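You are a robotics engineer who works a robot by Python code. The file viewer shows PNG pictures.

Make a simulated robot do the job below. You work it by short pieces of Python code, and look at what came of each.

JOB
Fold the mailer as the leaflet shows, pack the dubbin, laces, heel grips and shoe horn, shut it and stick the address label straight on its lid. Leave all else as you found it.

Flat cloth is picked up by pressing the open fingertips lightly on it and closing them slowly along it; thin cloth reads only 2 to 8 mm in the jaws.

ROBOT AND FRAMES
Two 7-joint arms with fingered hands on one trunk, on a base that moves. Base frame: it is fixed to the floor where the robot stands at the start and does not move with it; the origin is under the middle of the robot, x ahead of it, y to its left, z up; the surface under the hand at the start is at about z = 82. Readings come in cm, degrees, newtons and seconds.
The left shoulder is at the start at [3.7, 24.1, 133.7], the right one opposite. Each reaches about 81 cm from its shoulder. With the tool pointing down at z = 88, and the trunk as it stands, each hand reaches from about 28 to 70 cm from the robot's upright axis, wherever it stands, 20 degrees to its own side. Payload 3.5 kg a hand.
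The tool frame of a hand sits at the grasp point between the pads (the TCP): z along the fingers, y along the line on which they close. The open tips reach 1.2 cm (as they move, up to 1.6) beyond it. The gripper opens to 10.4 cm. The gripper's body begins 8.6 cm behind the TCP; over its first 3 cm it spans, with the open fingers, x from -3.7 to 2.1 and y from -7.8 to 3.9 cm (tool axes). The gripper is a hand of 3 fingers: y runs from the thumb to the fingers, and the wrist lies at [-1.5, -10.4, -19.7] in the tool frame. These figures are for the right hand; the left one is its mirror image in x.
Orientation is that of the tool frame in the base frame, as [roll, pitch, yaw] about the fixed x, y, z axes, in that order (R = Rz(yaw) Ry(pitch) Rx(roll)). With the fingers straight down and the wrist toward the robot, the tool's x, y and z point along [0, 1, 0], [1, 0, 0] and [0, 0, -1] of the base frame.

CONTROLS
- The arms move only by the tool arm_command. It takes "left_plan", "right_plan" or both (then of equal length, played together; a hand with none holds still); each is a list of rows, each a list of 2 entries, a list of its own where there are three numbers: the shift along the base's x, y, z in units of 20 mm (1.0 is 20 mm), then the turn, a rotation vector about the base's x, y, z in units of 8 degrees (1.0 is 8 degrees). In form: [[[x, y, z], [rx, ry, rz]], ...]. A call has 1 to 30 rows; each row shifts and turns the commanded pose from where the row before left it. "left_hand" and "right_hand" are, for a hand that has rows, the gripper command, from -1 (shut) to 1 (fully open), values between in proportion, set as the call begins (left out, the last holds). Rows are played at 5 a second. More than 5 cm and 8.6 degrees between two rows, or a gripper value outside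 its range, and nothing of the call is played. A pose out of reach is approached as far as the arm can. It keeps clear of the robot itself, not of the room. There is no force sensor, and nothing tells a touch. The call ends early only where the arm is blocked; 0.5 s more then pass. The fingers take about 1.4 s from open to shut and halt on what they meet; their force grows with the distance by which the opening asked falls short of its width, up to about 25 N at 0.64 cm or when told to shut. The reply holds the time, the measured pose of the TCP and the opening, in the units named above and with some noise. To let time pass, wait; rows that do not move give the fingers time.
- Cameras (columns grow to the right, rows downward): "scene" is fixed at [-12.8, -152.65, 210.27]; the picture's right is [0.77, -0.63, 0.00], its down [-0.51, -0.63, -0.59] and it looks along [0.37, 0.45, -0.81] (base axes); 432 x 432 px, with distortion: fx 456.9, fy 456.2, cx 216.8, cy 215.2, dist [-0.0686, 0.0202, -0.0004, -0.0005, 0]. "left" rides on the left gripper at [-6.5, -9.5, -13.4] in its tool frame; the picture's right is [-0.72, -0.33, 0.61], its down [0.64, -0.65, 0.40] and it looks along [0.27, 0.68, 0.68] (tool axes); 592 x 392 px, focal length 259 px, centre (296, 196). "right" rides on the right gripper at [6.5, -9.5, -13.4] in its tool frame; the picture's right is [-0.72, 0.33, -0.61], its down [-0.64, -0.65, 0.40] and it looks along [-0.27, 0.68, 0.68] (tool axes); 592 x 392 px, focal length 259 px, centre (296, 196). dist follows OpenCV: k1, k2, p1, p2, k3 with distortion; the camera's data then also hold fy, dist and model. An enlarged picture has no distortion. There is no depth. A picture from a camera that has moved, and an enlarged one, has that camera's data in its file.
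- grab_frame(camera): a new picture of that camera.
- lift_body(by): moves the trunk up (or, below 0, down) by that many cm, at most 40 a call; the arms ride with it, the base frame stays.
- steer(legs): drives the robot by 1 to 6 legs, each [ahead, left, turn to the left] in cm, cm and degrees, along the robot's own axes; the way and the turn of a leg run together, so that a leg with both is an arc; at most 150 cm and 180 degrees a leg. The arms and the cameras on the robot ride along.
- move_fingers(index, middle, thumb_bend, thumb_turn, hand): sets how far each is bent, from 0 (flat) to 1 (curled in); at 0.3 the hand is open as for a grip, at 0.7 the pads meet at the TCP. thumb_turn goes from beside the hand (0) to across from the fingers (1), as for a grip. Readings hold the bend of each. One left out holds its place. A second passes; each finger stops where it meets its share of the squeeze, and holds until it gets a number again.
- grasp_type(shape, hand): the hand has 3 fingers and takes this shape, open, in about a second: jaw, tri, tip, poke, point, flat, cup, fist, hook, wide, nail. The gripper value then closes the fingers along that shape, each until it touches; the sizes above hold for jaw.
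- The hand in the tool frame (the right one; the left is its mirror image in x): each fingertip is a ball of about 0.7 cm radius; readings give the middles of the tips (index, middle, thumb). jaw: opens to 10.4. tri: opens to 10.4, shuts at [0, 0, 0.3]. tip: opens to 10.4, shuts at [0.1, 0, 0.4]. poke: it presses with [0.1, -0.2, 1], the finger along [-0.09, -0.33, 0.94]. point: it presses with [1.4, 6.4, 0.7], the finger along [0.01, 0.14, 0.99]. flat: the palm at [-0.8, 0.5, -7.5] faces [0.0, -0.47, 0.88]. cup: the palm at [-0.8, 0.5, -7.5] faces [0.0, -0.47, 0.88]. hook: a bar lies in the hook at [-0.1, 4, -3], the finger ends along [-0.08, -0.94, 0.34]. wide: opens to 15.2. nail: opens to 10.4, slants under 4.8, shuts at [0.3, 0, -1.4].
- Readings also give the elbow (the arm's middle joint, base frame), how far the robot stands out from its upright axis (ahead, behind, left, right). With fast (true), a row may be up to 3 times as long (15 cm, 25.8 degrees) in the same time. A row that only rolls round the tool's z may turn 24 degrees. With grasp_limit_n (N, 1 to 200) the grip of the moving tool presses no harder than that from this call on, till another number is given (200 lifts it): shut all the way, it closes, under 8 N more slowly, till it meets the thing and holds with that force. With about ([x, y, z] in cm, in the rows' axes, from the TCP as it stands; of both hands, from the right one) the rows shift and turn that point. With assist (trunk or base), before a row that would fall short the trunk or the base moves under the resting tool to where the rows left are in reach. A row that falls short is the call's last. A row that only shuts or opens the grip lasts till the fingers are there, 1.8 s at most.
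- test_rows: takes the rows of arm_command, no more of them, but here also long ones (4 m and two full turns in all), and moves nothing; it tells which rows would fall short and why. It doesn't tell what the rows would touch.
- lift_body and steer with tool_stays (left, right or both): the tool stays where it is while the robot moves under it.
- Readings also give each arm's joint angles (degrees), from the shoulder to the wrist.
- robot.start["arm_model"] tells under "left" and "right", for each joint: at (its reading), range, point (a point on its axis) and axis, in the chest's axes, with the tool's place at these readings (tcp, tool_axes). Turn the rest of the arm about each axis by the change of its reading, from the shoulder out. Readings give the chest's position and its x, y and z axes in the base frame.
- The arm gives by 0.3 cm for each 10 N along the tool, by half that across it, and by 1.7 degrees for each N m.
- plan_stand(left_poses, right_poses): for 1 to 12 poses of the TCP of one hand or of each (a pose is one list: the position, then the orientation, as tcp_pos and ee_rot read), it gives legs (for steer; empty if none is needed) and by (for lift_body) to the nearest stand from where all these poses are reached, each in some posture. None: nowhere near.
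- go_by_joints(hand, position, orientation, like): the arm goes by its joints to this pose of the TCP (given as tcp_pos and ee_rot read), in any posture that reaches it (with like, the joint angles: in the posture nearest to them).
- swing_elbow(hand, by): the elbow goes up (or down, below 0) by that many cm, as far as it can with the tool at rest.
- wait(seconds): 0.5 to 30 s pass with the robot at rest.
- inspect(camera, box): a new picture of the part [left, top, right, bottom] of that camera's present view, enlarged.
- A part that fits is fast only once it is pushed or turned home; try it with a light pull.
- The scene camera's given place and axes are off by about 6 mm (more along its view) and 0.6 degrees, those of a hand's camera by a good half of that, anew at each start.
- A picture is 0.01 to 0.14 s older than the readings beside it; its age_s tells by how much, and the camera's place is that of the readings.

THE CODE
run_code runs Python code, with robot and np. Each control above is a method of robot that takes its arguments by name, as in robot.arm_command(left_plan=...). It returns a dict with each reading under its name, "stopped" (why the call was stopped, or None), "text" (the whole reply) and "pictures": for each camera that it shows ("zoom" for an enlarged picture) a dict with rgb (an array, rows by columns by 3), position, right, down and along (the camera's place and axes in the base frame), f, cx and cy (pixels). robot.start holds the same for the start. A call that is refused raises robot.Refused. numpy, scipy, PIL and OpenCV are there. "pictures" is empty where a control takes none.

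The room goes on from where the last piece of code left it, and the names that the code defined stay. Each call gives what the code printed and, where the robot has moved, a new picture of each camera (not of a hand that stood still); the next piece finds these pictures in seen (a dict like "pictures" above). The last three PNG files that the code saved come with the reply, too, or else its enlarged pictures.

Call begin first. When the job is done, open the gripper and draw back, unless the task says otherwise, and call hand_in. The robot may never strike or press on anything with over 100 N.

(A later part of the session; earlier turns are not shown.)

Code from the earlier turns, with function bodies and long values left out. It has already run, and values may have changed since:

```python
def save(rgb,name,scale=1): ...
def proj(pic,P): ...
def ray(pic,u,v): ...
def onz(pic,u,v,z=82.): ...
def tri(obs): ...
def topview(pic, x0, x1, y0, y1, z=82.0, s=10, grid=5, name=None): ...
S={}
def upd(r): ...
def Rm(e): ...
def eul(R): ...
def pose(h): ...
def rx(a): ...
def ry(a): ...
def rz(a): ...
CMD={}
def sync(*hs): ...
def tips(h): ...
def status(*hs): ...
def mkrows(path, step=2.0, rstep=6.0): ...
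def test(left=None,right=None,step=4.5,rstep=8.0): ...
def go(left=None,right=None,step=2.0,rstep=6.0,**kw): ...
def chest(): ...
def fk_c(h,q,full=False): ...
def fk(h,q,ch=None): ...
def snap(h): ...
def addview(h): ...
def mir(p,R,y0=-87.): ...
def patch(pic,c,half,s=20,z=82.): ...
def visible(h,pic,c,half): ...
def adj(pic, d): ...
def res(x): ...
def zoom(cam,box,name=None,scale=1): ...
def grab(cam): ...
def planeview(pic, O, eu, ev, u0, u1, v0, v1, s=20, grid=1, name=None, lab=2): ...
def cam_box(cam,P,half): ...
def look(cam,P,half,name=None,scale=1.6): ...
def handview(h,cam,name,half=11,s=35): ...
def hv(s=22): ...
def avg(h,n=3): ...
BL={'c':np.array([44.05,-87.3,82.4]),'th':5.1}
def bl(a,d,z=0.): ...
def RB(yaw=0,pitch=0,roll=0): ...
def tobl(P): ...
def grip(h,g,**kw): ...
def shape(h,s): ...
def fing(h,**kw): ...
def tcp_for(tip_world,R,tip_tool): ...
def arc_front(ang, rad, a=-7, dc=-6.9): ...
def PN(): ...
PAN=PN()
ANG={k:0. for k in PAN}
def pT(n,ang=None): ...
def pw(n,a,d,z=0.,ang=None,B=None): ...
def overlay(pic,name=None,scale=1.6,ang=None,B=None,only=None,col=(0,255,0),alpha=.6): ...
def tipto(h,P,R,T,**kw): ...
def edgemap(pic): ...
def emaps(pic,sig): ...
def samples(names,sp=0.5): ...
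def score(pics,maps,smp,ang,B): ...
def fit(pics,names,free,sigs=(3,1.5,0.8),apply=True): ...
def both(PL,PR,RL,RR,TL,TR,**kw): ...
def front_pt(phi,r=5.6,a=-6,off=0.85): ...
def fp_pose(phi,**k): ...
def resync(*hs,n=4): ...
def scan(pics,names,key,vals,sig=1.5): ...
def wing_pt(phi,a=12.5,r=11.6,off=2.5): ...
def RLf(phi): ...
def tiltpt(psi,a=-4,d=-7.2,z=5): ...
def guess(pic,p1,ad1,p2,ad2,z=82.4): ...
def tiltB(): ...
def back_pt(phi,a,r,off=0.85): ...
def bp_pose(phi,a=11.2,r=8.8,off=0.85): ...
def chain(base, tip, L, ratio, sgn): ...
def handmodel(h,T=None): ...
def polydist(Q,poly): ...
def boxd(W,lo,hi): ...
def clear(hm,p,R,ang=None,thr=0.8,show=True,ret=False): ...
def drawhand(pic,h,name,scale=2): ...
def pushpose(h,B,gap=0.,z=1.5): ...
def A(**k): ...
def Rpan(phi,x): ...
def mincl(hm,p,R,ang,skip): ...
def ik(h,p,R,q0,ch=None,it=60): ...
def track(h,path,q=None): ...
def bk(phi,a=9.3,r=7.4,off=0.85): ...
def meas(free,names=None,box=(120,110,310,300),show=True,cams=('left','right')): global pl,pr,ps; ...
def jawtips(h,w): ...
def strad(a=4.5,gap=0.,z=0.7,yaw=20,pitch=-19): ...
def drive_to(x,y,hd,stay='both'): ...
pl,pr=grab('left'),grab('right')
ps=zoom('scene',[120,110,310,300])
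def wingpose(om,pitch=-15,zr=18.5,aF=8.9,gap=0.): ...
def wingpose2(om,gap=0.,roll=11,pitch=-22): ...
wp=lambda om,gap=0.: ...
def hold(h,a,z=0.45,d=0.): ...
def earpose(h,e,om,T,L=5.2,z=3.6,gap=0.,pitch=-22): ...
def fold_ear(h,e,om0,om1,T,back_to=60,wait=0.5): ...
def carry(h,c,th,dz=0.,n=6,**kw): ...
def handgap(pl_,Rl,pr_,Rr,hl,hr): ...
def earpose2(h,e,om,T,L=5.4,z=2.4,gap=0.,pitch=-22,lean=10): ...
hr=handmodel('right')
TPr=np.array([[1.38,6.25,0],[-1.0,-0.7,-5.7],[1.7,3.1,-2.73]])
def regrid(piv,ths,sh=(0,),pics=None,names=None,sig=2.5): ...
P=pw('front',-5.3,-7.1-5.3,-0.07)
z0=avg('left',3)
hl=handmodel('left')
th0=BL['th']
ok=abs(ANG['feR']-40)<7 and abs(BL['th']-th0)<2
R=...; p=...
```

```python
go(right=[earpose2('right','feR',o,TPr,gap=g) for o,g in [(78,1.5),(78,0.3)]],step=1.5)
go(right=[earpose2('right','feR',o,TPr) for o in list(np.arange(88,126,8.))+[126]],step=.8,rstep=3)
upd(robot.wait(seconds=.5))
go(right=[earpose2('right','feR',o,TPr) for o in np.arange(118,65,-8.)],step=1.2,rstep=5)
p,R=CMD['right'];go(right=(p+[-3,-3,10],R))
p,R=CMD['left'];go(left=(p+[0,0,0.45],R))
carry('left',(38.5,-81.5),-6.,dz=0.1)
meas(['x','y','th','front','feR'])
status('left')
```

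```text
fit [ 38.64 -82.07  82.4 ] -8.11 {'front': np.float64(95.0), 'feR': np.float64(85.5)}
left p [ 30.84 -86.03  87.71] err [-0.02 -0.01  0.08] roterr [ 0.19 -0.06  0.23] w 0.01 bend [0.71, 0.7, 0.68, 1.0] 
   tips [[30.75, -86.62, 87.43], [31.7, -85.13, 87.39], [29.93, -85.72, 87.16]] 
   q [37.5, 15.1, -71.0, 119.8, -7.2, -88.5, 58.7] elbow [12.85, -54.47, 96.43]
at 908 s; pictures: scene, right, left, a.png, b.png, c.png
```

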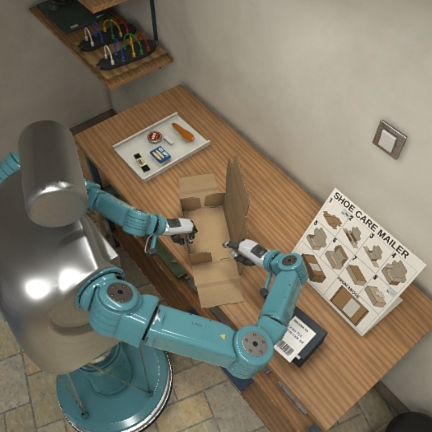

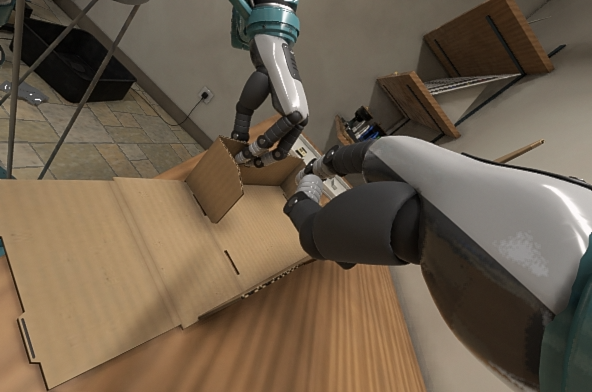

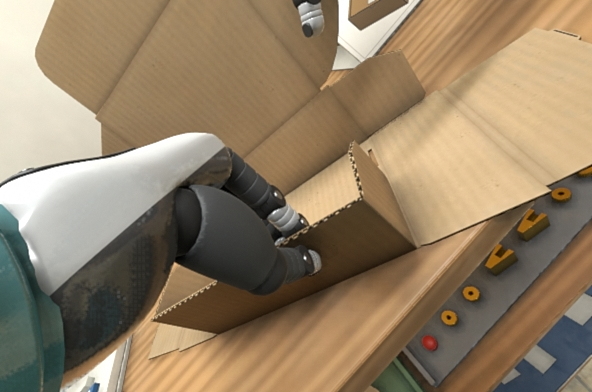

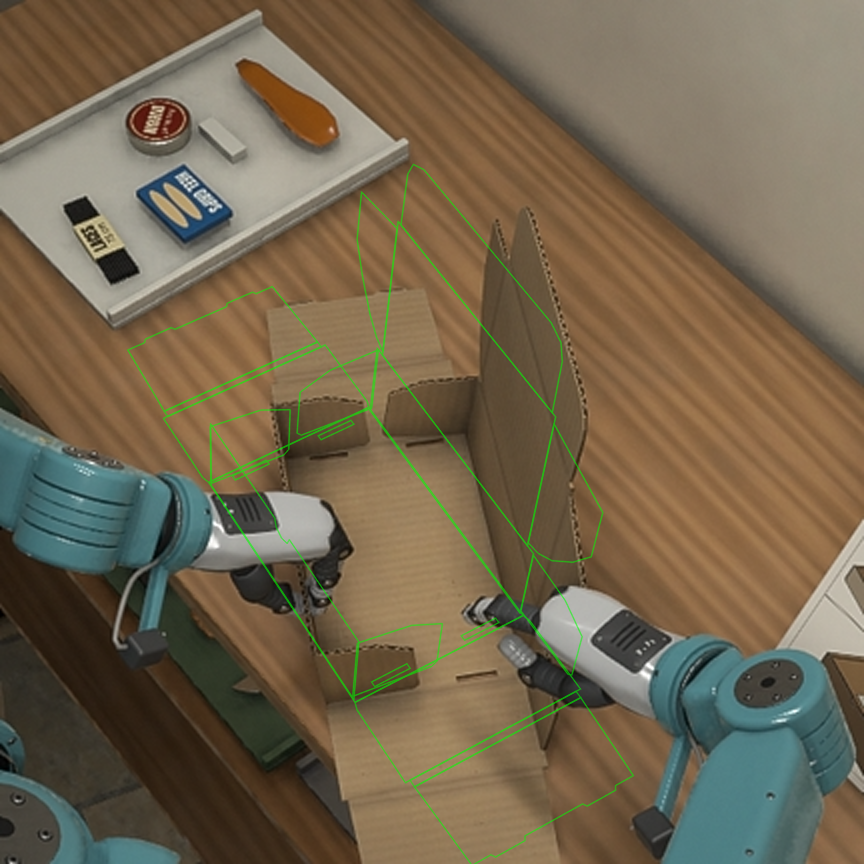

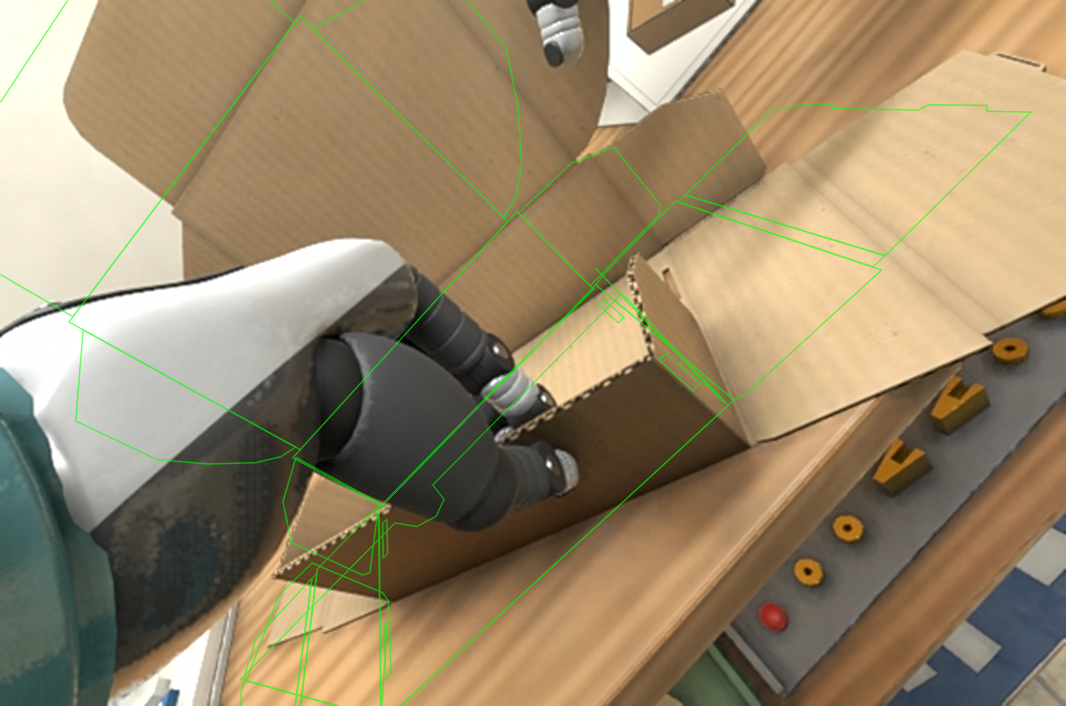

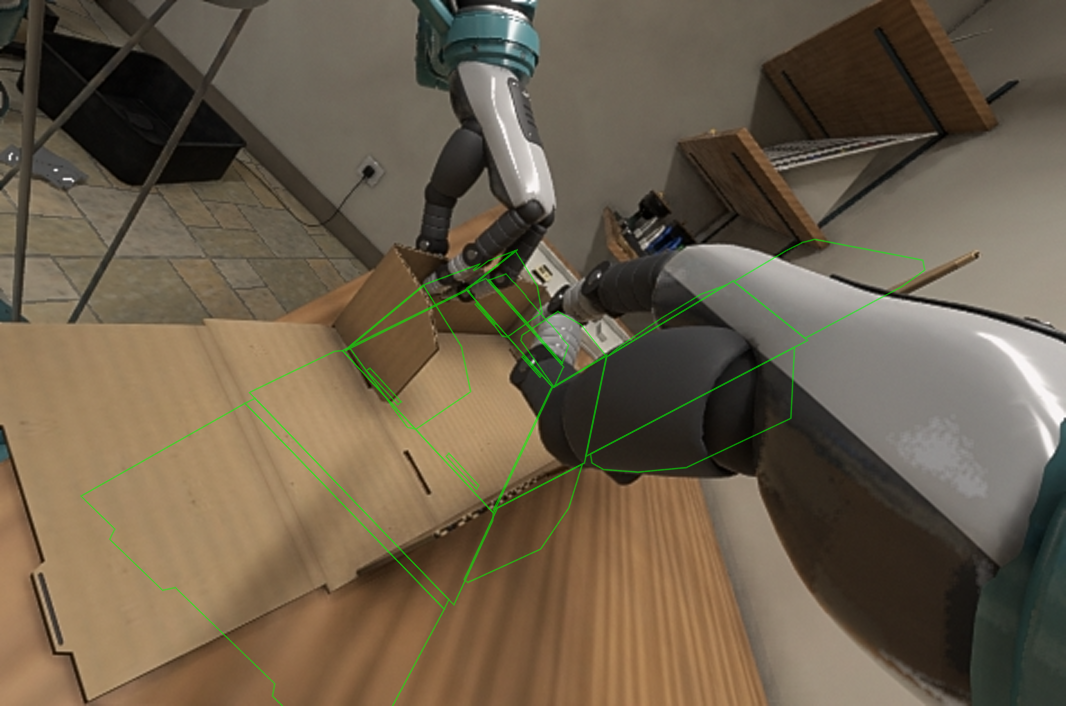

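```python
BL['c']=np.array([38.5,-81.5,82.4]);BL['th']=-6;ANG['front']=86;ANG['feR']=88
regrid(CMD['left'][0],np.arange(-40,-15,1.5),sh=(-1,-.5,0,.5,1))
fit([ps,pl,pr],list(PAN),['x','y','th','front','back'])
for k in ['feR','feL','beL']: ANG[k]=scan([ps,pl,pr],[k],k,np.arange(70,110,1.),sig=1)
overlay(ps,'a.png',2);overlay(pl,'b.png',1.8);overlay(pr,'c.png',1.8)
hl=handmodel('left')
for om in [0,30,60,90,110,124]:
    p,R_=earpose2('right','beR',om,TPr)
    print(om,p.round(1),clear(hr,p,R_,A(beR=om),thr=2),handgap(*CMD['left'],p,R_,hl,hr))
print(test(right=[earpose2('right','beR',om,TPr) for om in [0,60,124]]))
print(clear(hr,*CMD['right'],thr=4))
```

```text
[(np.float64(2844.1), np.float64(-29.5), array([ 40.2, -84.9,  82.4])), (np.float64(2804.2), np.float64(-28.0), array([ 39.6, -84.7,  82.4])), (np.float64(2798.5), np.float64(-28.0), array([ 40.1, -84.7,  82.4]))]
fit [ 39.9  -84.89  82.4 ] -28.79 {'front': np.float64(84.7), 'back': np.float64(82.9)}
feR [(87.0, np.float64(113.0)), (88.0, np.float64(112.0)), (86.0, np.float64(110.0)), (89.0, np.float64(109.3))]
feL [(89.0, np.float64(100.3)), (88.0, np.float64(100.2)), (90.0, np.float64(100.0)), (91.0, np.float64(99.6))]
beL [(89.0, np.float64(71.5)), (88.0, np.float64(71.3)), (90.0, np.float64(71.2)), (87.0, np.float64(70.6))]
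0 [  37.8 -108.9   82. ] beR-itip:0.12 beR-i2:0.16 beR-i1:0.24 beR-i0:0.99 DISP-flange:1.03 TABLE-itip:1.67 soR-itip:1.73 TABLE-t2:1.78 TABLE-t1:1.89 (np.float64(17.4), 'i1', 'itip')
30 [  35.3 -107.2   82.5] beR-itip:0.07 beR-i2:0.15 beR-i1:0.39 beR-i0:1.42 soR-itip:1.87 (np.float64(14.96), 'i2', 'itip')
60 [  33.8 -104.6   82.8] beR-itip:0.01 beR-i2:0.11 beR-i1:0.5 beR-i0:1.79 (np.float64(12.15), 'i1', 'i2')
90 [  34.  -101.8   83. ] beR-itip:-0.06 beR-i2:0.08 beR-i1:0.6 (np.float64(9.55), 'i1', 'i1')
110 [  34.7 -100.1   83. ] beR-itip:-0.09 beR-i2:0.06 beR-i1:0.62 (np.float64(8.59), 'i1', 'i1')
124 [ 35.6 -99.1  83. ] beR-itip:-0.11 beR-i2:0.05 beR-i1:0.59 feR-ttip:1.88 beR-i0:1.91 (np.float64(8.36), 'i0', 'i0')
every row is in reach
right fingertips at the last pose, as now bent (base frame): [[38.0, -93.7, 85.3], [34.8, -101.9, 88.0], [35.4, -96.6, 86.7]]
wR-m1:0.46 wR-m0:0.9 wR-m2:1.06 wR-palm:1.11 wR-mtip:2.12 wR-t1:2.88 wR-i0:3.15 wR-t2:3.15 wR-t0:3.4
at 908 s; pictures: scene, a.png, b.png, c.png
```

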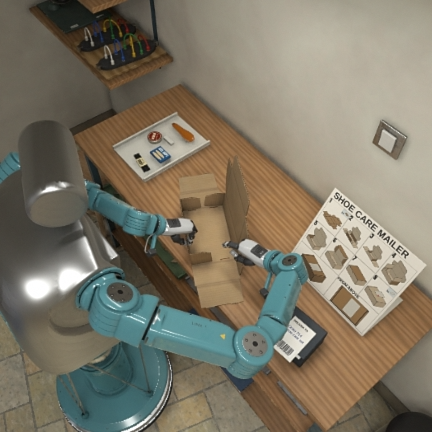

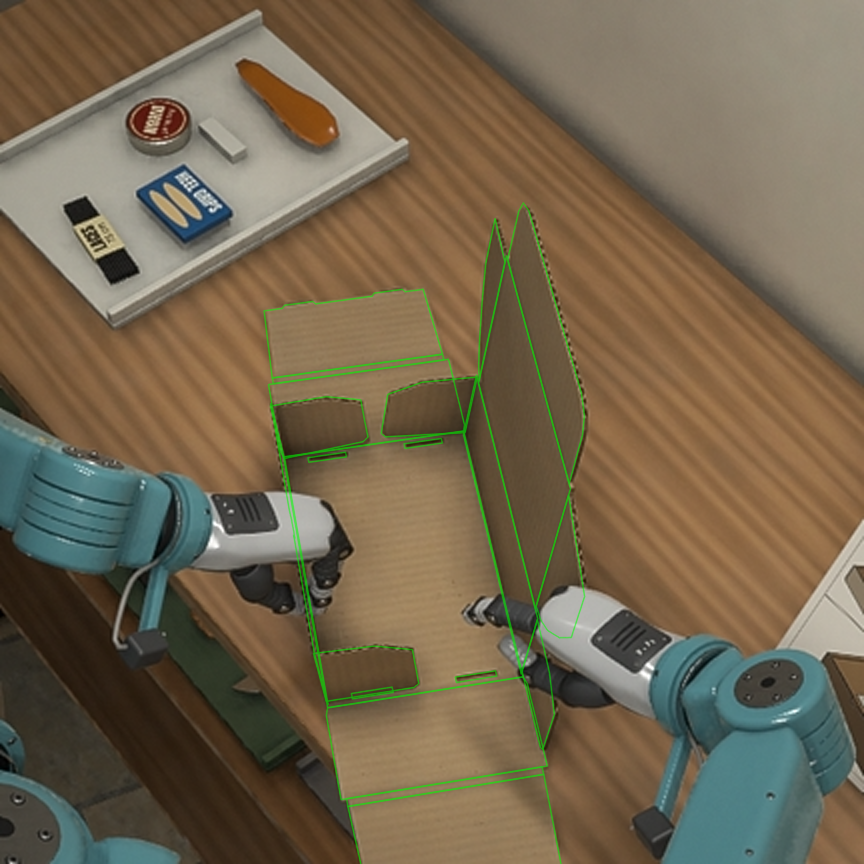

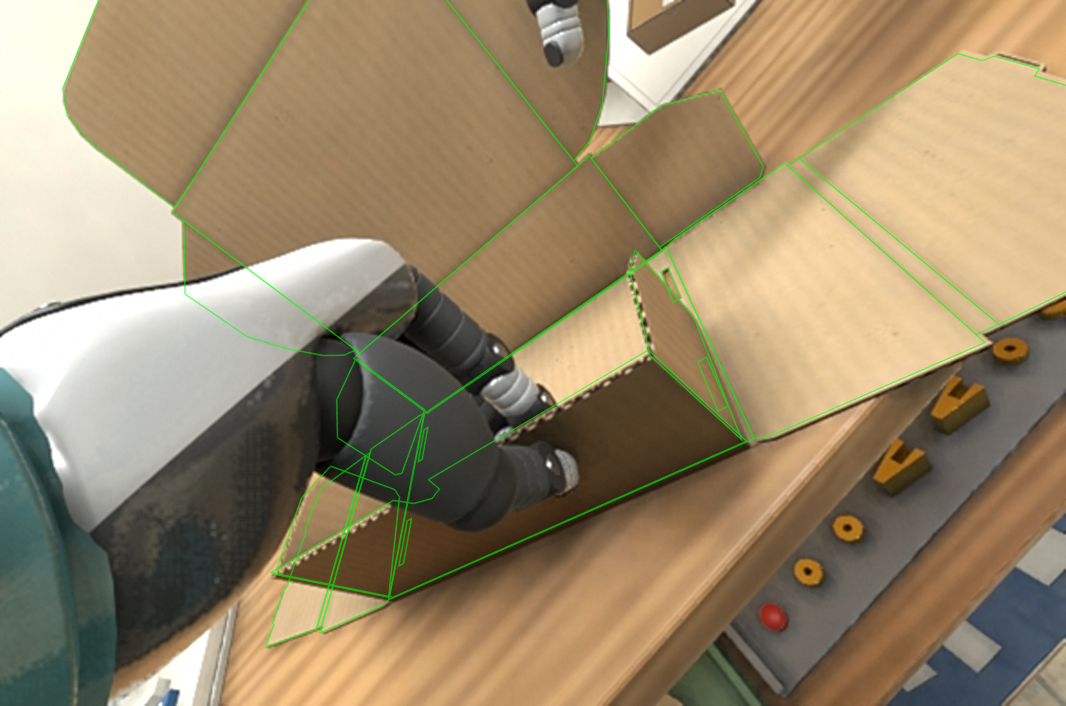

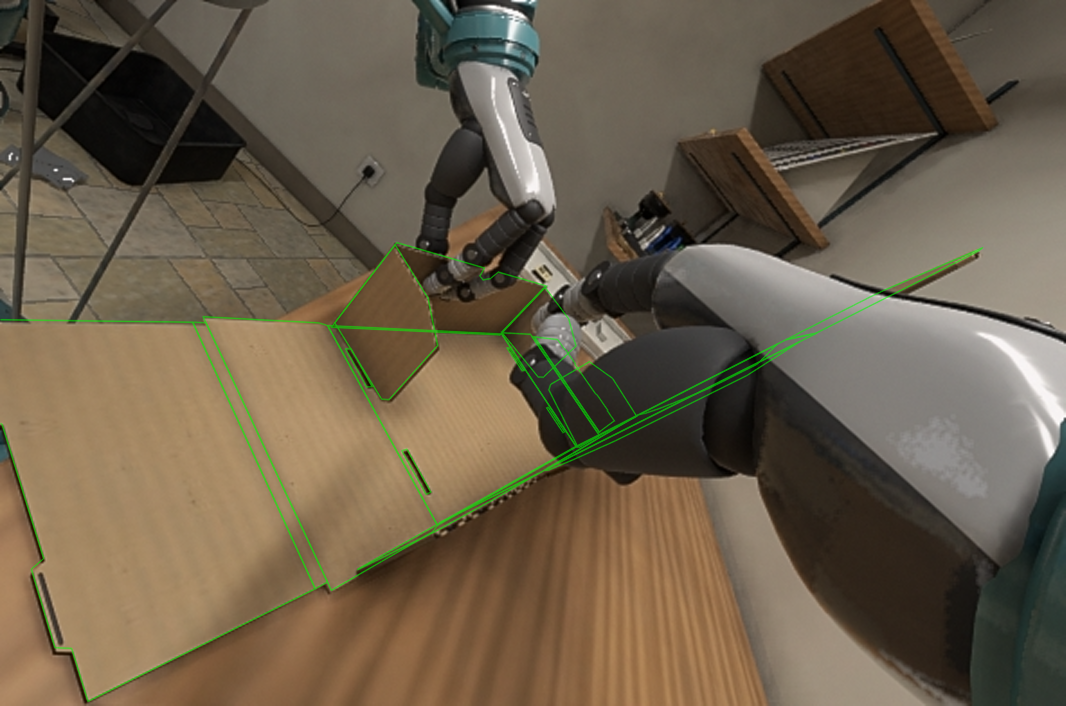

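```python
p,R=CMD['right'];go(right=(p+[-3.5,-5,2],R))
carry('left',(41.5,-81.6),BL['th'],dz=0.0,n=3)
p,R=CMD['left'];go(left=(p+rz(BL['th'])@[0.3,0,-0.55],R))
meas(['x','y','th','front','back','beR'],show=False);overlay(ps,'a.png',2)
print(avg('left',2)[0]-CMD['left'][0])
p,R=earpose2('right','beR',0,TPr,gap=1.0)
sd=rz(BL['th'])@np.array([0,-1,0.])
for q in [p+sd*5+[0,0,9],p+sd*4+[0,0,2],p+sd*2+[0,0,.5],p]: print(q.round(1),clear(hr,q,R,thr=3))
for om in [0,30,60,90,110,124]:
    p,R_=earpose2('right','beR',om,TPr)
    print(om,p.round(1),clear(hr,p,R_,A(beR=om),thr=3))
```

```text
fit [ 41.63 -81.47  82.4 ] -28.58 {'front': np.float64(86.8), 'back': np.float64(82.3), 'beR': np.float64(-1.9)}
[ 0.09 -0.07  0.47]
[  38.1 -110.3   90.8] 
[  38.6 -109.4   83.8] DISP-flange:2.19 beR-itip:2.2 beR-i2:2.34
[  39.6 -107.7   82.3] beR-itip:0.95 beR-i2:1.04 beR-i1:1.41 TABLE-itip:2.02 DISP-flange:2.02 TABLE-t2:2.13 TABLE-t1:2.24 DISP-wrist:2.41 soR-itip:2.55
[  40.5 -105.9   81.8] beR-itip:0.95 beR-i2:0.98 beR-i1:1.02 TABLE-itip:1.52 beR-i0:1.58 TABLE-t2:1.63 TABLE-t1:1.74 DISP-wrist:1.91 TABLE-i2:2.07
0 [  39.7 -105.5   82. ] beR-itip:0.12 beR-i2:0.16 beR-i1:0.22 beR-i0:0.97 TABLE-itip:1.66 soR-itip:1.73 TABLE-t2:1.76 TABLE-t1:1.87 beR-ttip:2.03
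30 [  37.1 -103.8   82.5] beR-itip:0.07 beR-i2:0.14 beR-i1:0.37 beR-i0:1.4 soR-itip:1.89 TABLE-itip:2.04 siR-t2:2.06 siR-t1:2.18 TABLE-t2:2.21
60 [  35.7 -101.2   82.9] beR-itip:0.01 beR-i2:0.11 beR-i1:0.49 beR-i0:1.77 soR-itip:2.19 TABLE-itip:2.34 siR-t2:2.38 siR-t1:2.51 TABLE-t2:2.53
90 [ 35.8 -98.4  83.1] beR-itip:-0.06 beR-i2:0.08 beR-i1:0.6 feR-itip:2.01 beR-i0:2.04 feR-i2:2.05 feR-i1:2.19 soR-itip:2.35 floor-itip:2.38
110 [ 36.6 -96.7  83.1] beR-itip:-0.09 beR-i2:0.07 beR-i1:0.63 feR-i1:2.04 beR-i0:2.05 feR-i0:2.23 feR-i2:2.3 floor-itip:2.34 feR-ttip:2.34
124 [ 37.4 -95.7  83. ] beR-itip:-0.11 beR-i2:0.05 beR-i1:0.6 feR-ttip:1.79 beR-i0:1.94 feR-t2:1.97 floor-itip:2.28 TABLE-itip:2.43 soR-t2:2.44
at 913 s; pictures: scene, right, left, a.png
```

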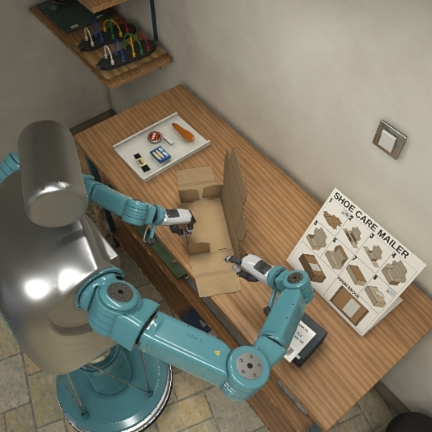

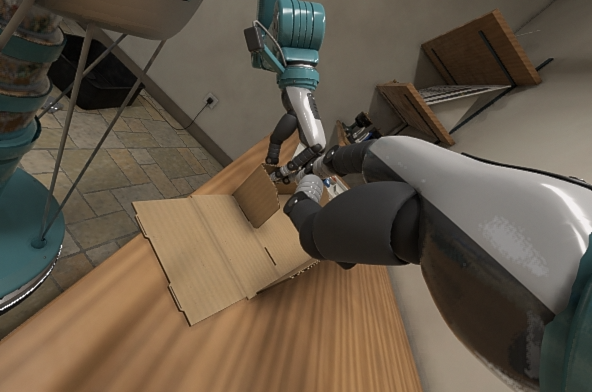

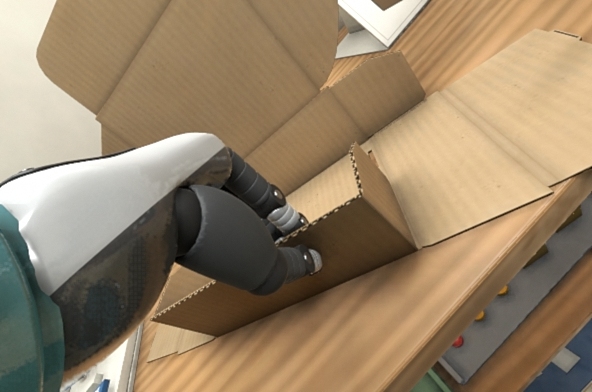

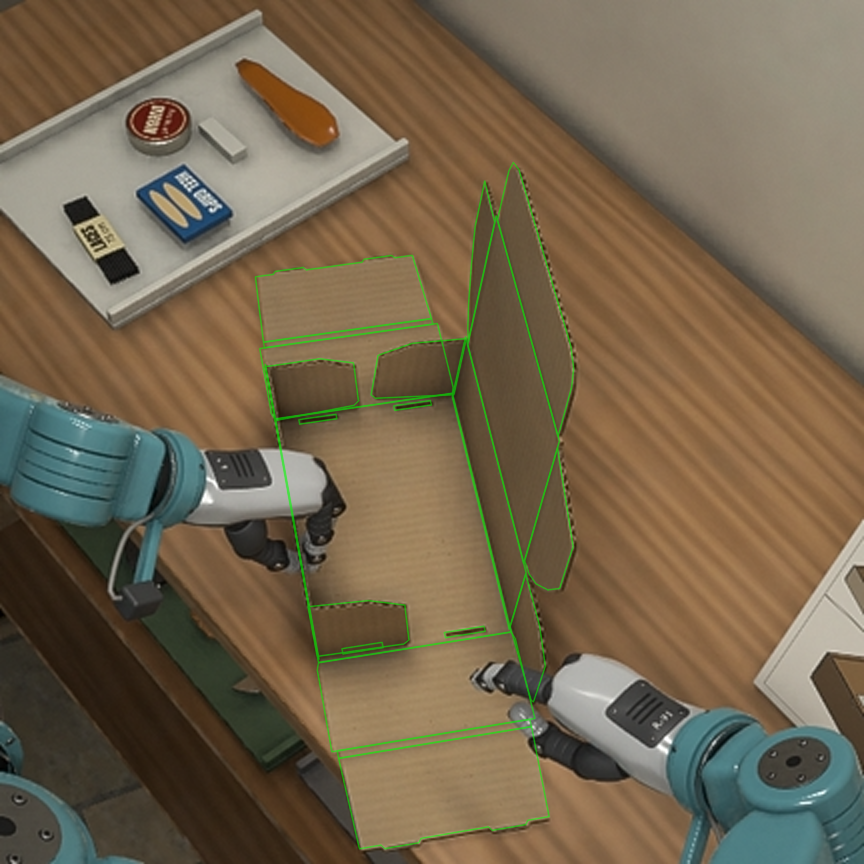

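```python
EP=lambda o,g=0.:earpose2('right','beR',o,TPr,z=2.8,pitch=-18,gap=g)
p,R=EP(-2,1.0)
for q in [p+sd*5+[0,0,9],p+sd*3+[0,0,2],p+sd*2+[0,0,.5],p]: print(q.round(1),clear(hr,q,R,thr=3))
go(right=[(p+sd*6+[0,0,10],R),(p+sd*3+[0,0,2],R),(p+sd*2+[0,0,.5],R),(p,R)],step=1.5)
th0=BL['th']
go(right=[EP(o) for o in np.arange(0,41,8.)],step=.7,rstep=3)
ANG['beR']=40
meas(['x','y','th','back','beR'],show=False)
overlay(pl,'b.png',1.8)
ok=abs(ANG['beR']-40)<8 and abs(BL['th']-th0)<2
if ok:
    go(right=[EP(o) for o in list(np.arange(48,125,8.))+[125]],step=.8,rstep=3)
    upd(robot.wait(seconds=1));pic=grab('left');save(pic['rgb'],'d.png',1.5)
    go(right=[EP(o) for o in np.arange(116,65,-8.)],step=1.2,rstep=5)
    p,R=CMD['right'];go(right=(p+sd*4+[0,0,9],R))
    ANG['beR']=86
    meas(['x','y','th','back','beR'],show=False);overlay(pl,'c.png',1.8)
```

```text
[  38.4 -110.6   91.6] 
[  39.3 -108.8   84.6] beR-itip:1.45 beR-i2:1.55 beR-i1:2.32
[  39.8 -107.9   83.1] beR-itip:1.1 beR-i2:1.17 beR-i1:1.42 TABLE-itip:2.39 TABLE-t2:2.91 TABLE-i2:2.94 beR-i0:2.99 soR-itip:2.99
[  40.8 -106.2   82.6] beR-itip:1.14 beR-i2:1.17 beR-i1:1.19 beR-i0:1.88 TABLE-itip:1.89 beR-ttip:2.34 TABLE-t2:2.41 TABLE-i2:2.44 TABLE-t1:2.56
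fit [ 41.61 -81.55  82.4 ] -28.55 {'back': np.float64(86.7), 'beR': np.float64(38.4)}
fit [ 41.64 -81.54  82.4 ] -28.53 {'back': np.float64(84.1), 'beR': np.float64(86.8)}
at 928 s; pictures: scene, right, b.png, d.png, c.png
```

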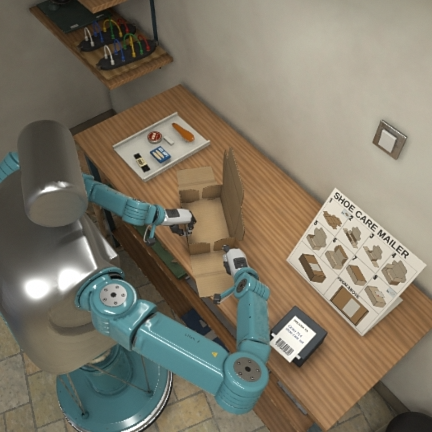

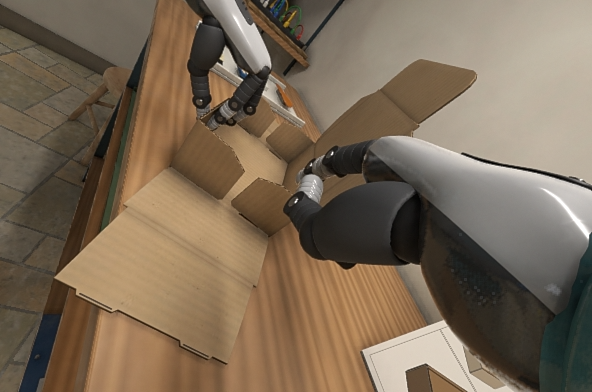

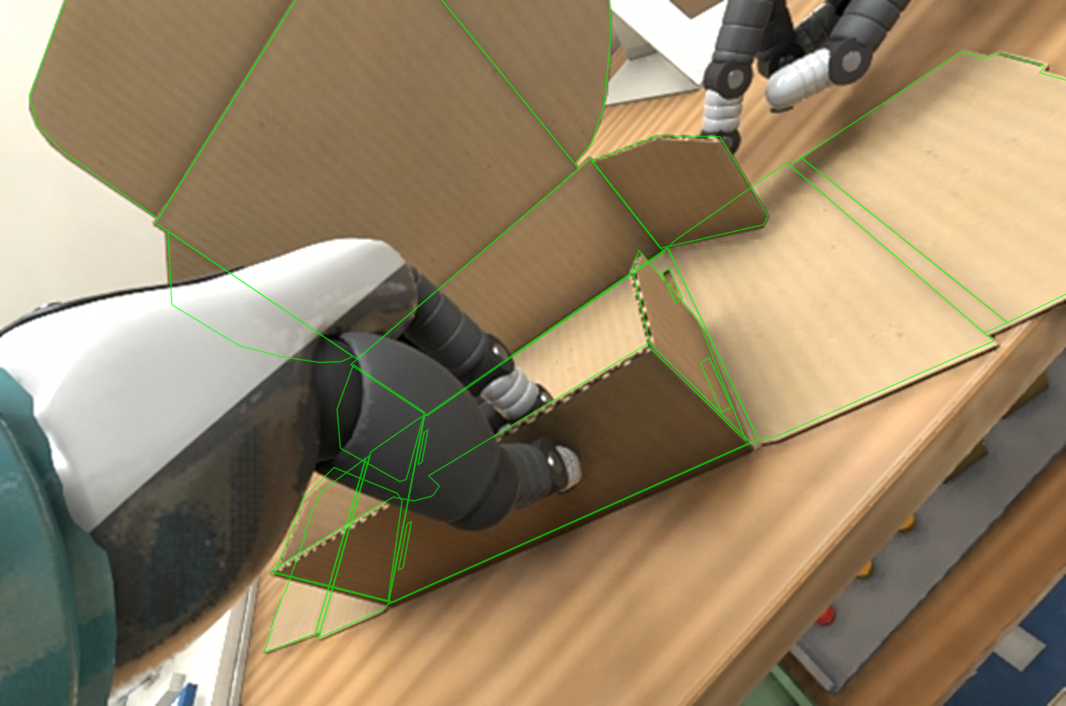

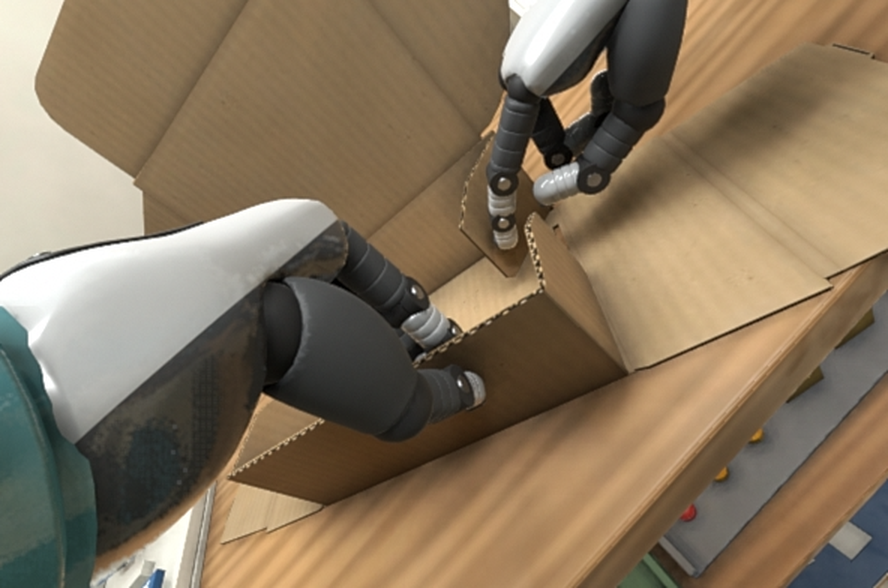

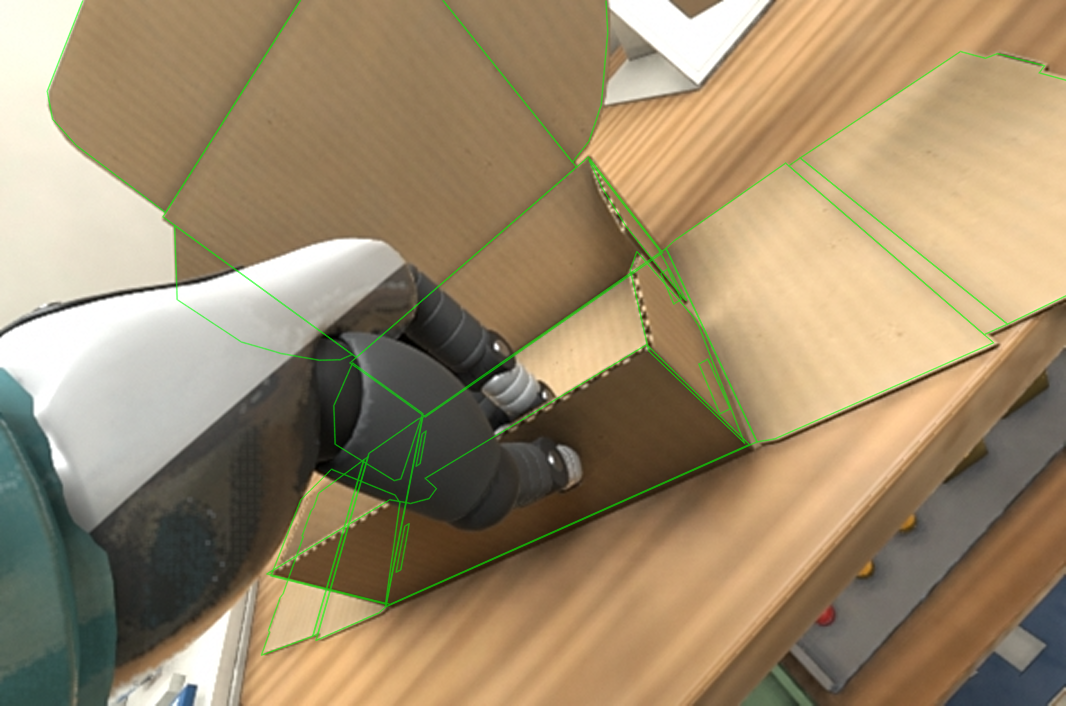

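```python
p,R=CMD['left'];go(left=(p+[0,0,0.5],R))
carry('left',(38.3,-81.8),BL['th'],dz=0.0,n=3)
p,R=CMD['left'];go(left=(p+[0,0,-0.5],R))
meas(['x','y','th','front','back'],show=False);overlay(ps,'a.png',2)
def SA(sd,so,st,si=None): return A(**{'so'+sd:so,'st'+sd:st,'si'+sd:st if si is None else si})
def under(h,so,T,L=None,gap=0.,d=-3.,pitch=None,yaw=90,st=None):
    s=1 if h=='left' else -1;sd='L' if s>0 else 'R'
    st=np.interp(so,[0,35,90],[0,13,12]) if st is None else st
    L=np.interp(so,[0,35,70],[5.3,5.0,3.6]) if L is None else L
    pitch=np.interp(so,[0,40,90],[-55,-55,-45]) if pitch is None else pitch
    ang=SA(sd,so,st);P=pw('si'+sd,s*(19.25+L),d,-0.85-gap,ang);R=RB(-s*yaw,pitch)
    return (tcp_for(P,R,T[0]),R),ang
hl=handmodel('left')
for so,g in [(0,1.6),(0,1.0),(10,0.5),(20,0.1),(35,0),(50,0),(70,0),(88,0)]:
    (p,R),ang=under('right',so,TPr,gap=g)
    print(so,p.round(1),'tip',(p+R@TPr[0]).round(1),'wrist',(p+R@[-1.5,-10.4,-19.7]).round(0),clear(hr,p,R,ang,thr=1.5),handgap(*CMD['left'],p,R,hl,hr)[0])
(p,R),_=under('right',0,TPr,gap=1.6);sd=rz(BL['th'])@np.array([0,-1,0.])
print(test(right=[(p+sd*4+[0,0,12],R),(p+sd*4,R),(p,R)]+[under('right',so,TPr)[0] for so in (30,60,88)]))
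print({k:v for k,v in S.items() if 'stand' in k or 'out' in k})
```

```text
fit [ 37.87 -79.64  82.4 ] -12.55 {'front': np.float64(81.8), 'back': np.float64(83.2)}
0 [  30.2 -106.7   74.8] tip [  29.6 -102.9   80. ] wrist [  27. -129.   78.] TABLE-wrist:-4.41 TABLE-flange:-3.08 TABLE-palm:-2.3 TABLE-t0:-1.4 TABLE-m0:-1.0 TABLE-i0:-0.95 TABLE-m1:-0.85 TABLE-i1:-0.85 TABLE-t2:-0.72 18.85
0 [  30.2 -106.7   75.4] tip [  29.6 -102.9   80.6] wrist [  27. -129.   78.] TABLE-wrist:-4.8 TABLE-flange:-3.4 TABLE-palm:-2.3 TABLE-t0:-1.4 TABLE-m0:-1.0 TABLE-m1:-0.85 TABLE-i1:-0.85 DISP-wrist:-0.83 TABLE-t2:-0.72 18.66
10 [  30.2 -106.7   79. ] tip [  29.6 -102.9   84.1] wrist [  27. -129.   82.] TABLE-wrist:-4.8 DISP-wrist:-3.62 TABLE-flange:-3.4 DISP-flange:-3.08 TABLE-palm:-2.09 TABLE-t0:-1.4 TABLE-t1:-0.95 TABLE-m1:-0.85 TABLE-t2:-0.72 17.82
20 [  30.4 -105.7   82.2] tip [  29.8 -101.9   87.3] wrist [  27. -128.   85.] DISP-wrist:-3.87 DISP-flange:-3.36 TABLE-wrist:-2.06 TABLE-flange:-0.6 siR-i1:-0.22 siR-i2:-0.2 siR-itip:0.03 TABLE-t0:0.9 TABLE-t1:1.05 16.36
35 [  31.  -103.1   85.9] tip [ 30.4 -99.3  91. ] wrist [  28. -125.   89.] DISP-wrist:-4.44 DISP-flange:-0.93 siR-itip:-0.07 siR-i2:0.11 siR-i1:0.75 13.34
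50 [  31.5 -100.7   87.6] tip [ 31.  -96.7  92.6] wrist [  28. -122.   91.] DISP-wrist:-2.18 siR-itip:-0.06 siR-i2:0.24 siR-i1:1.21 10.62
70 [ 32.3 -97.3  88.8] tip [ 31.8 -93.   93.5] wrist [  29. -119.   94.] siR-itip:-0.05 siR-i2:0.37 6.94
88 [ 33.  -94.1  89.4] tip [ 32.6 -89.5  93.9] wrist [  30. -115.   96.] siR-itip:-0.03 siR-i2:0.47 3.76
right hand would fall short: row 9 (row 9: the arm is stretched; short by 0.3 cm and 0.0 degrees; another posture of the arm reaches the last pose; with assist the robot looks for a place from which the rows are in reach)
right fingertips at the last pose, as now bent (base frame): [[32.7, -89.5, 94.0], [33.1, -98.7, 93.0], [31.5, -93.5, 93.6]]
{'stands out': [46.0, 24.0, 39.1, 59.0], 'left hand out of reach, approached as far as the arm can': 'row 8 (row 8: joint 4 at its end (1 is at the shoulder); short by 0.7 cm and 2.0 degrees)', "left joints allow a turn about the tool's z of": [270.0, -50.0], "right joints allow a turn about the tool's z of": [0.0, -180.0], 'right hand out of reach, approached as far as the arm can': "row 4 (row 4: the arm would meet the robot's body; short by 1.3 cm and 0.0 degrees)"}
at 931 s; pictures: scene, left, a.png
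```

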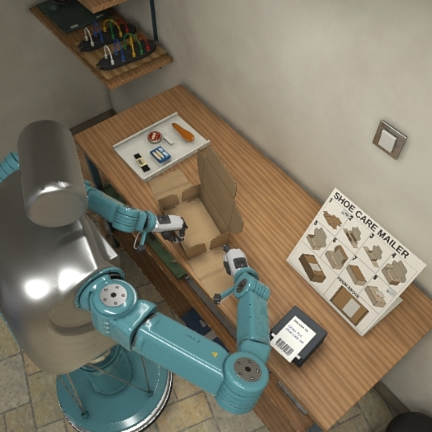

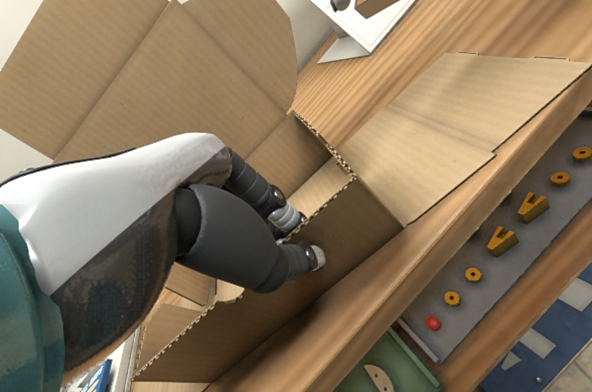

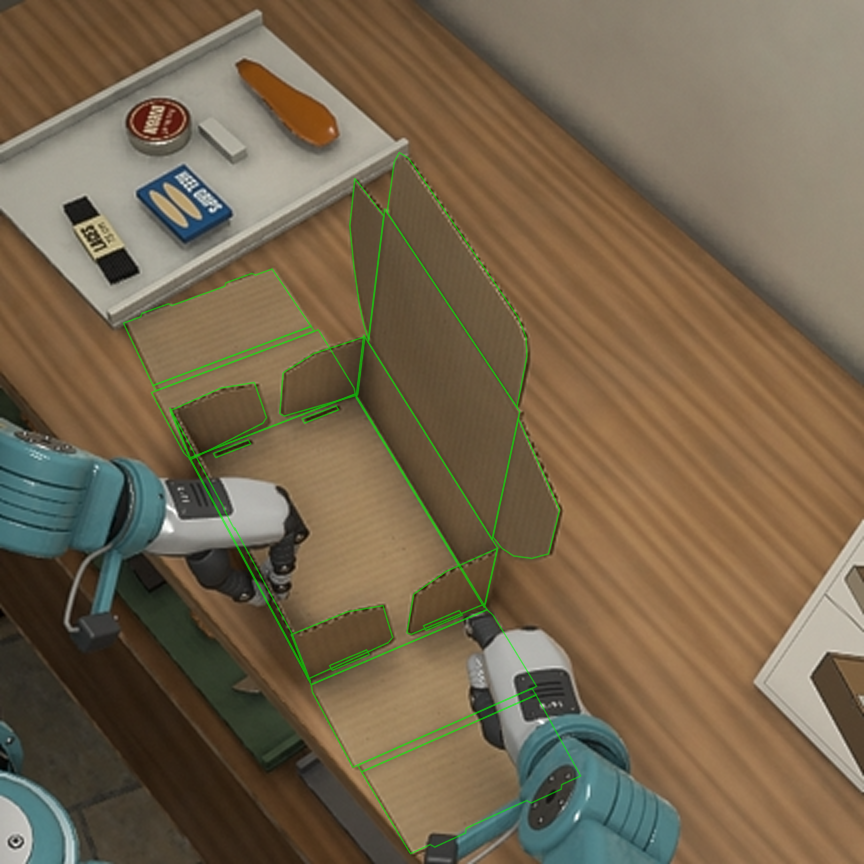

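```python
p,R=CMD['right'];go(right=(p+[-8,-6,3],R))
p,R=CMD['left'];go(left=[(p+[0,0,0.4],R),(p+[0.5,-1.5,0.4],R),(p+[0.7,-1.5,0.4],rz(-16)@R)],step=0.6,rstep=2.5)
p,R=CMD['left'];go(left=(p+[0.3,0,-0.4],R))
BL['c']=BL['c']+[1,-1.5,0]
meas([],show=False);ANG['front']=85
regrid(CMD['left'][0],np.arange(-50,-10,1.5),sh=(-1,-.5,0,.5,1))
fit([ps,pl,pr],list(PAN),['x','y','th','front','back'])
overlay(ps,'a.png',2);overlay(pl,'b.png',1.8)
print(avg('left',2)[0]-CMD['left'][0])
```

```text
[(np.float64(3043.9), np.float64(-21.5), array([ 39.3, -82.5,  82.4])), (np.float64(3009.5), np.float64(-23.0), array([ 39.4, -82.7,  82.4])), (np.float64(2984.6), np.float64(-21.5), array([ 38.8, -82.5,  82.4]))]
fit [ 39.17 -82.56  82.4 ] -21.76 {'front': np.float64(83.1), 'back': np.float64(82.4)}
[0.05 0.03 0.43]
at 937 s; pictures: scene, right, left, a.png, b.png
```

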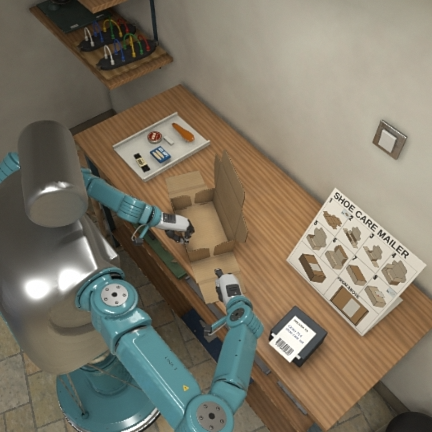

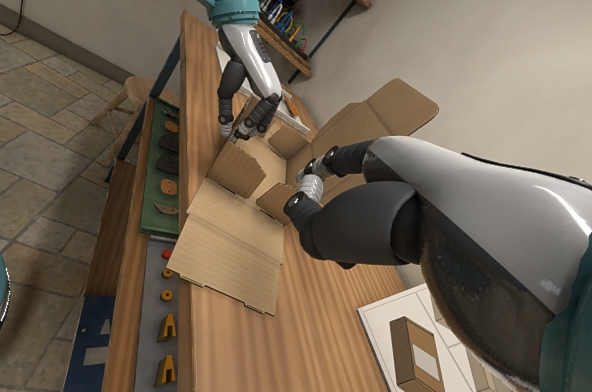

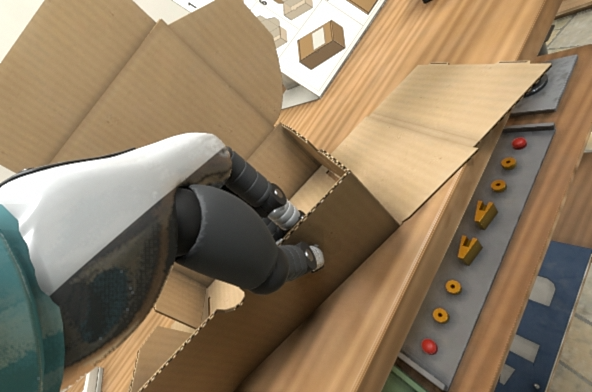

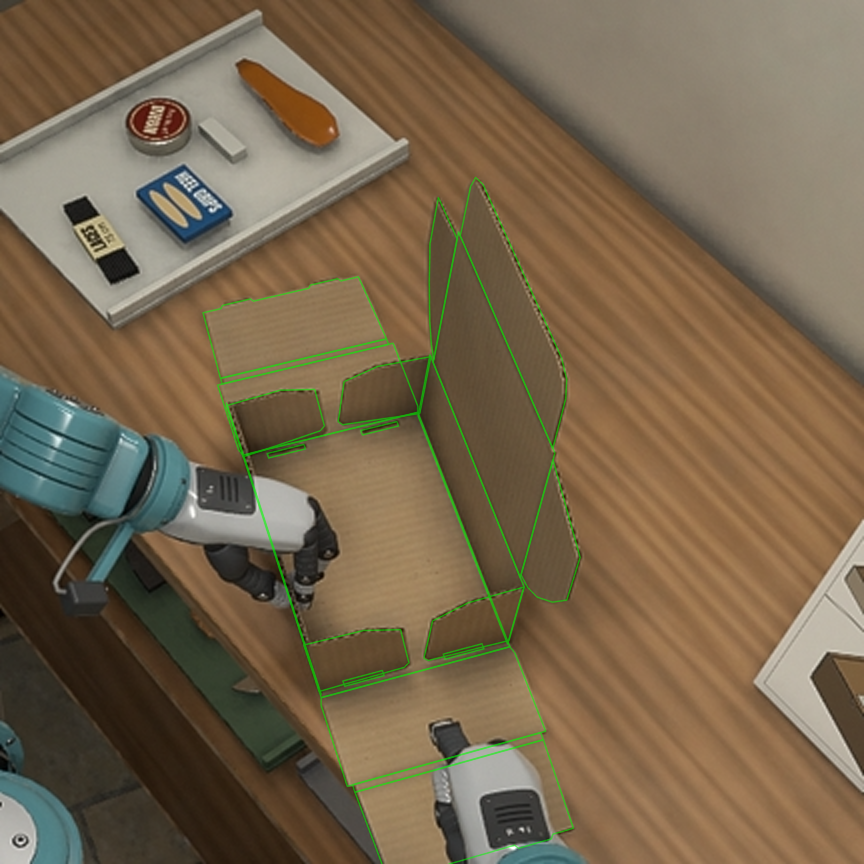

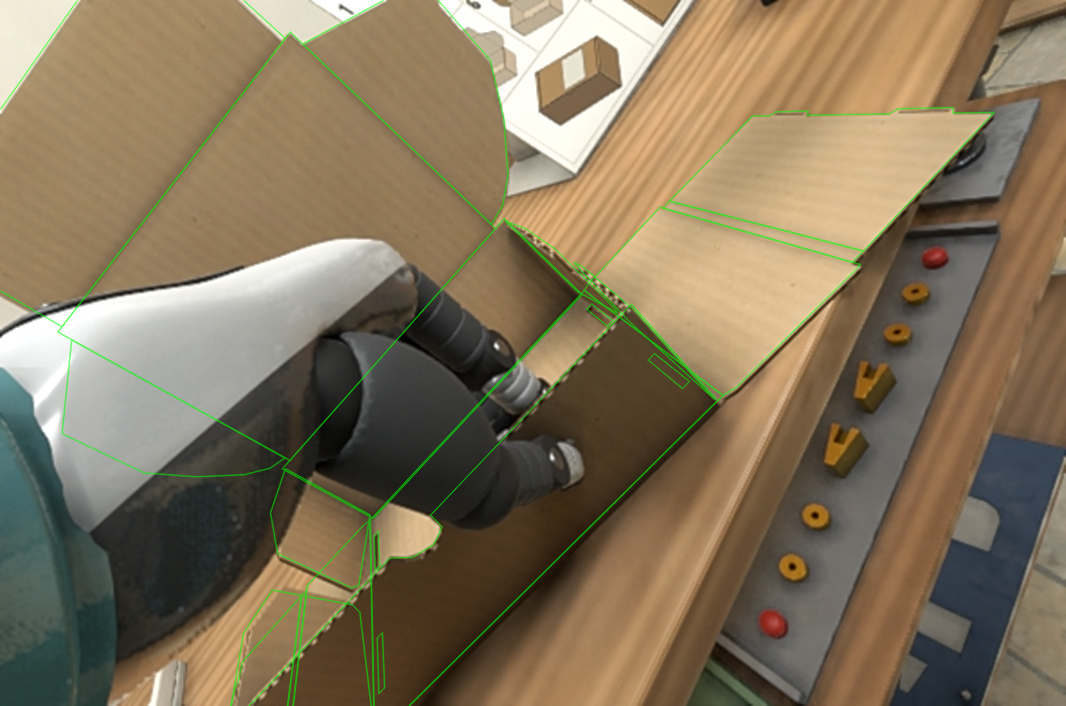

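```python
p,R=CMD['left'];go(left=[(p+[0,0,0.3],R),(p+[-0.3,0,0.3],rz(-12)@R)],step=0.6,rstep=2.5)
p,R=CMD['left'];go(left=(p+[0.3,-0.1,-0.3],R))
meas([],show=False);ANG['front']=85
regrid(CMD['left'][0],np.arange(-60,-20,1.5),sh=(-1,-.5,0,.5,1))
fit([ps,pl,pr],list(PAN),['x','y','th','front','back'])
overlay(ps,'a.png',2);overlay(pr,'c.png',1.8)
print(avg('left',2)[0]-CMD['left'][0])
hl=handmodel('left')
for so,g in [(0,1.6),(0,1.0),(10,0.5),(20,0.1),(35,0),(50,0),(70,0),(88,0)]:
    (p,R),ang=under('right',so,TPr,gap=g)
    print(so,p.round(1),'tip',(p+R@TPr[0]).round(1),'wrist',(p+R@[-1.5,-10.4,-19.7]).round(0),clear(hr,p,R,ang,thr=1.5),handgap(*CMD['left'],p,R,hl,hr)[0])
(p,R),_=under('right',0,TPr,gap=1.6);sd=rz(BL['th'])@np.array([0,-1,0.])
print(test(right=[(p+sd*4+[0,0,12],R),(p+sd*4,R),(p,R)]+[under('right',so,TPr)[0] for so in (30,60,88)]))
```

```text
[(np.float64(2981.5), np.float64(-34.5), array([ 39.4, -84.6,  82.4])), (np.float64(2954.9), np.float64(-34.5), array([ 39.9, -84.6,  82.4])), (np.float64(2948.6), np.float64(-36.0), array([ 39.9, -84.8,  82.4]))]
fit [ 39.5 -84.5  82.4] -34.56 {'front': np.float64(83.8), 'back': np.float64(81.4)}
[-0.14  0.06  0.42]
0 [  22.2 -106.8   74.8] tip [  23.1 -103.    80. ] wrist [  11. -126.   78.] siR-i1:-0.25 siR-i2:0.34 siR-i0:1.05 18.67
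0 [  22.2 -106.8   75.4] tip [  23.1 -103.    80.6] wrist [  11. -126.   78.] siR-i1:-0.66 siR-i2:-0.26 siR-itip:0.95 siR-i0:1.12 18.47
10 [  22.2 -106.7   79. ] tip [  23.1 -103.    84.1] wrist [  11. -126.   82.] siR-i1:-0.53 siR-i2:-0.32 siR-itip:0.44 siR-i0:1.49 17.61
20 [  22.8 -105.9   82.2] tip [  23.7 -102.1   87.3] wrist [  12. -125.   85.] siR-i1:-0.22 siR-i2:-0.2 siR-itip:0.03 16.14
35 [  24.3 -103.7   85.9] tip [  25.2 -100.    91. ] wrist [  13. -123.   89.] siR-itip:-0.07 siR-i2:0.11 siR-i1:0.75 13.09
50 [  25.7 -101.6   87.6] tip [ 26.7 -97.8  92.6] wrist [  14. -121.   91.] siR-itip:-0.06 siR-i2:0.24 siR-i1:1.21 10.36
70 [ 27.7 -98.8  88.8] tip [ 28.9 -94.6  93.5] wrist [  17. -118.   94.] siR-itip:-0.05 siR-i2:0.37 6.69
88 [ 29.5 -96.1  89.4] tip [ 30.9 -91.7  93.9] wrist [  19. -115.   96.] siR-itip:-0.03 siR-i2:0.47 3.53
right hand would fall short: row 3, 4, 5, 6, 7, 8, 9 (row 3: joint 3, 5 at its end (1 is at the shoulder); short by 2.1 cm and 7.0 degrees; another posture of the arm reaches the last pose; with assist the robot looks for a place from which the rows are in reach)
right fingertips at the last pose, as now bent (base frame): [[31.1, -91.7, 94.0], [27.9, -100.4, 93.0], [28.4, -94.9, 93.6]]
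at 941 s; pictures: scene, left, a.png, c.png
```

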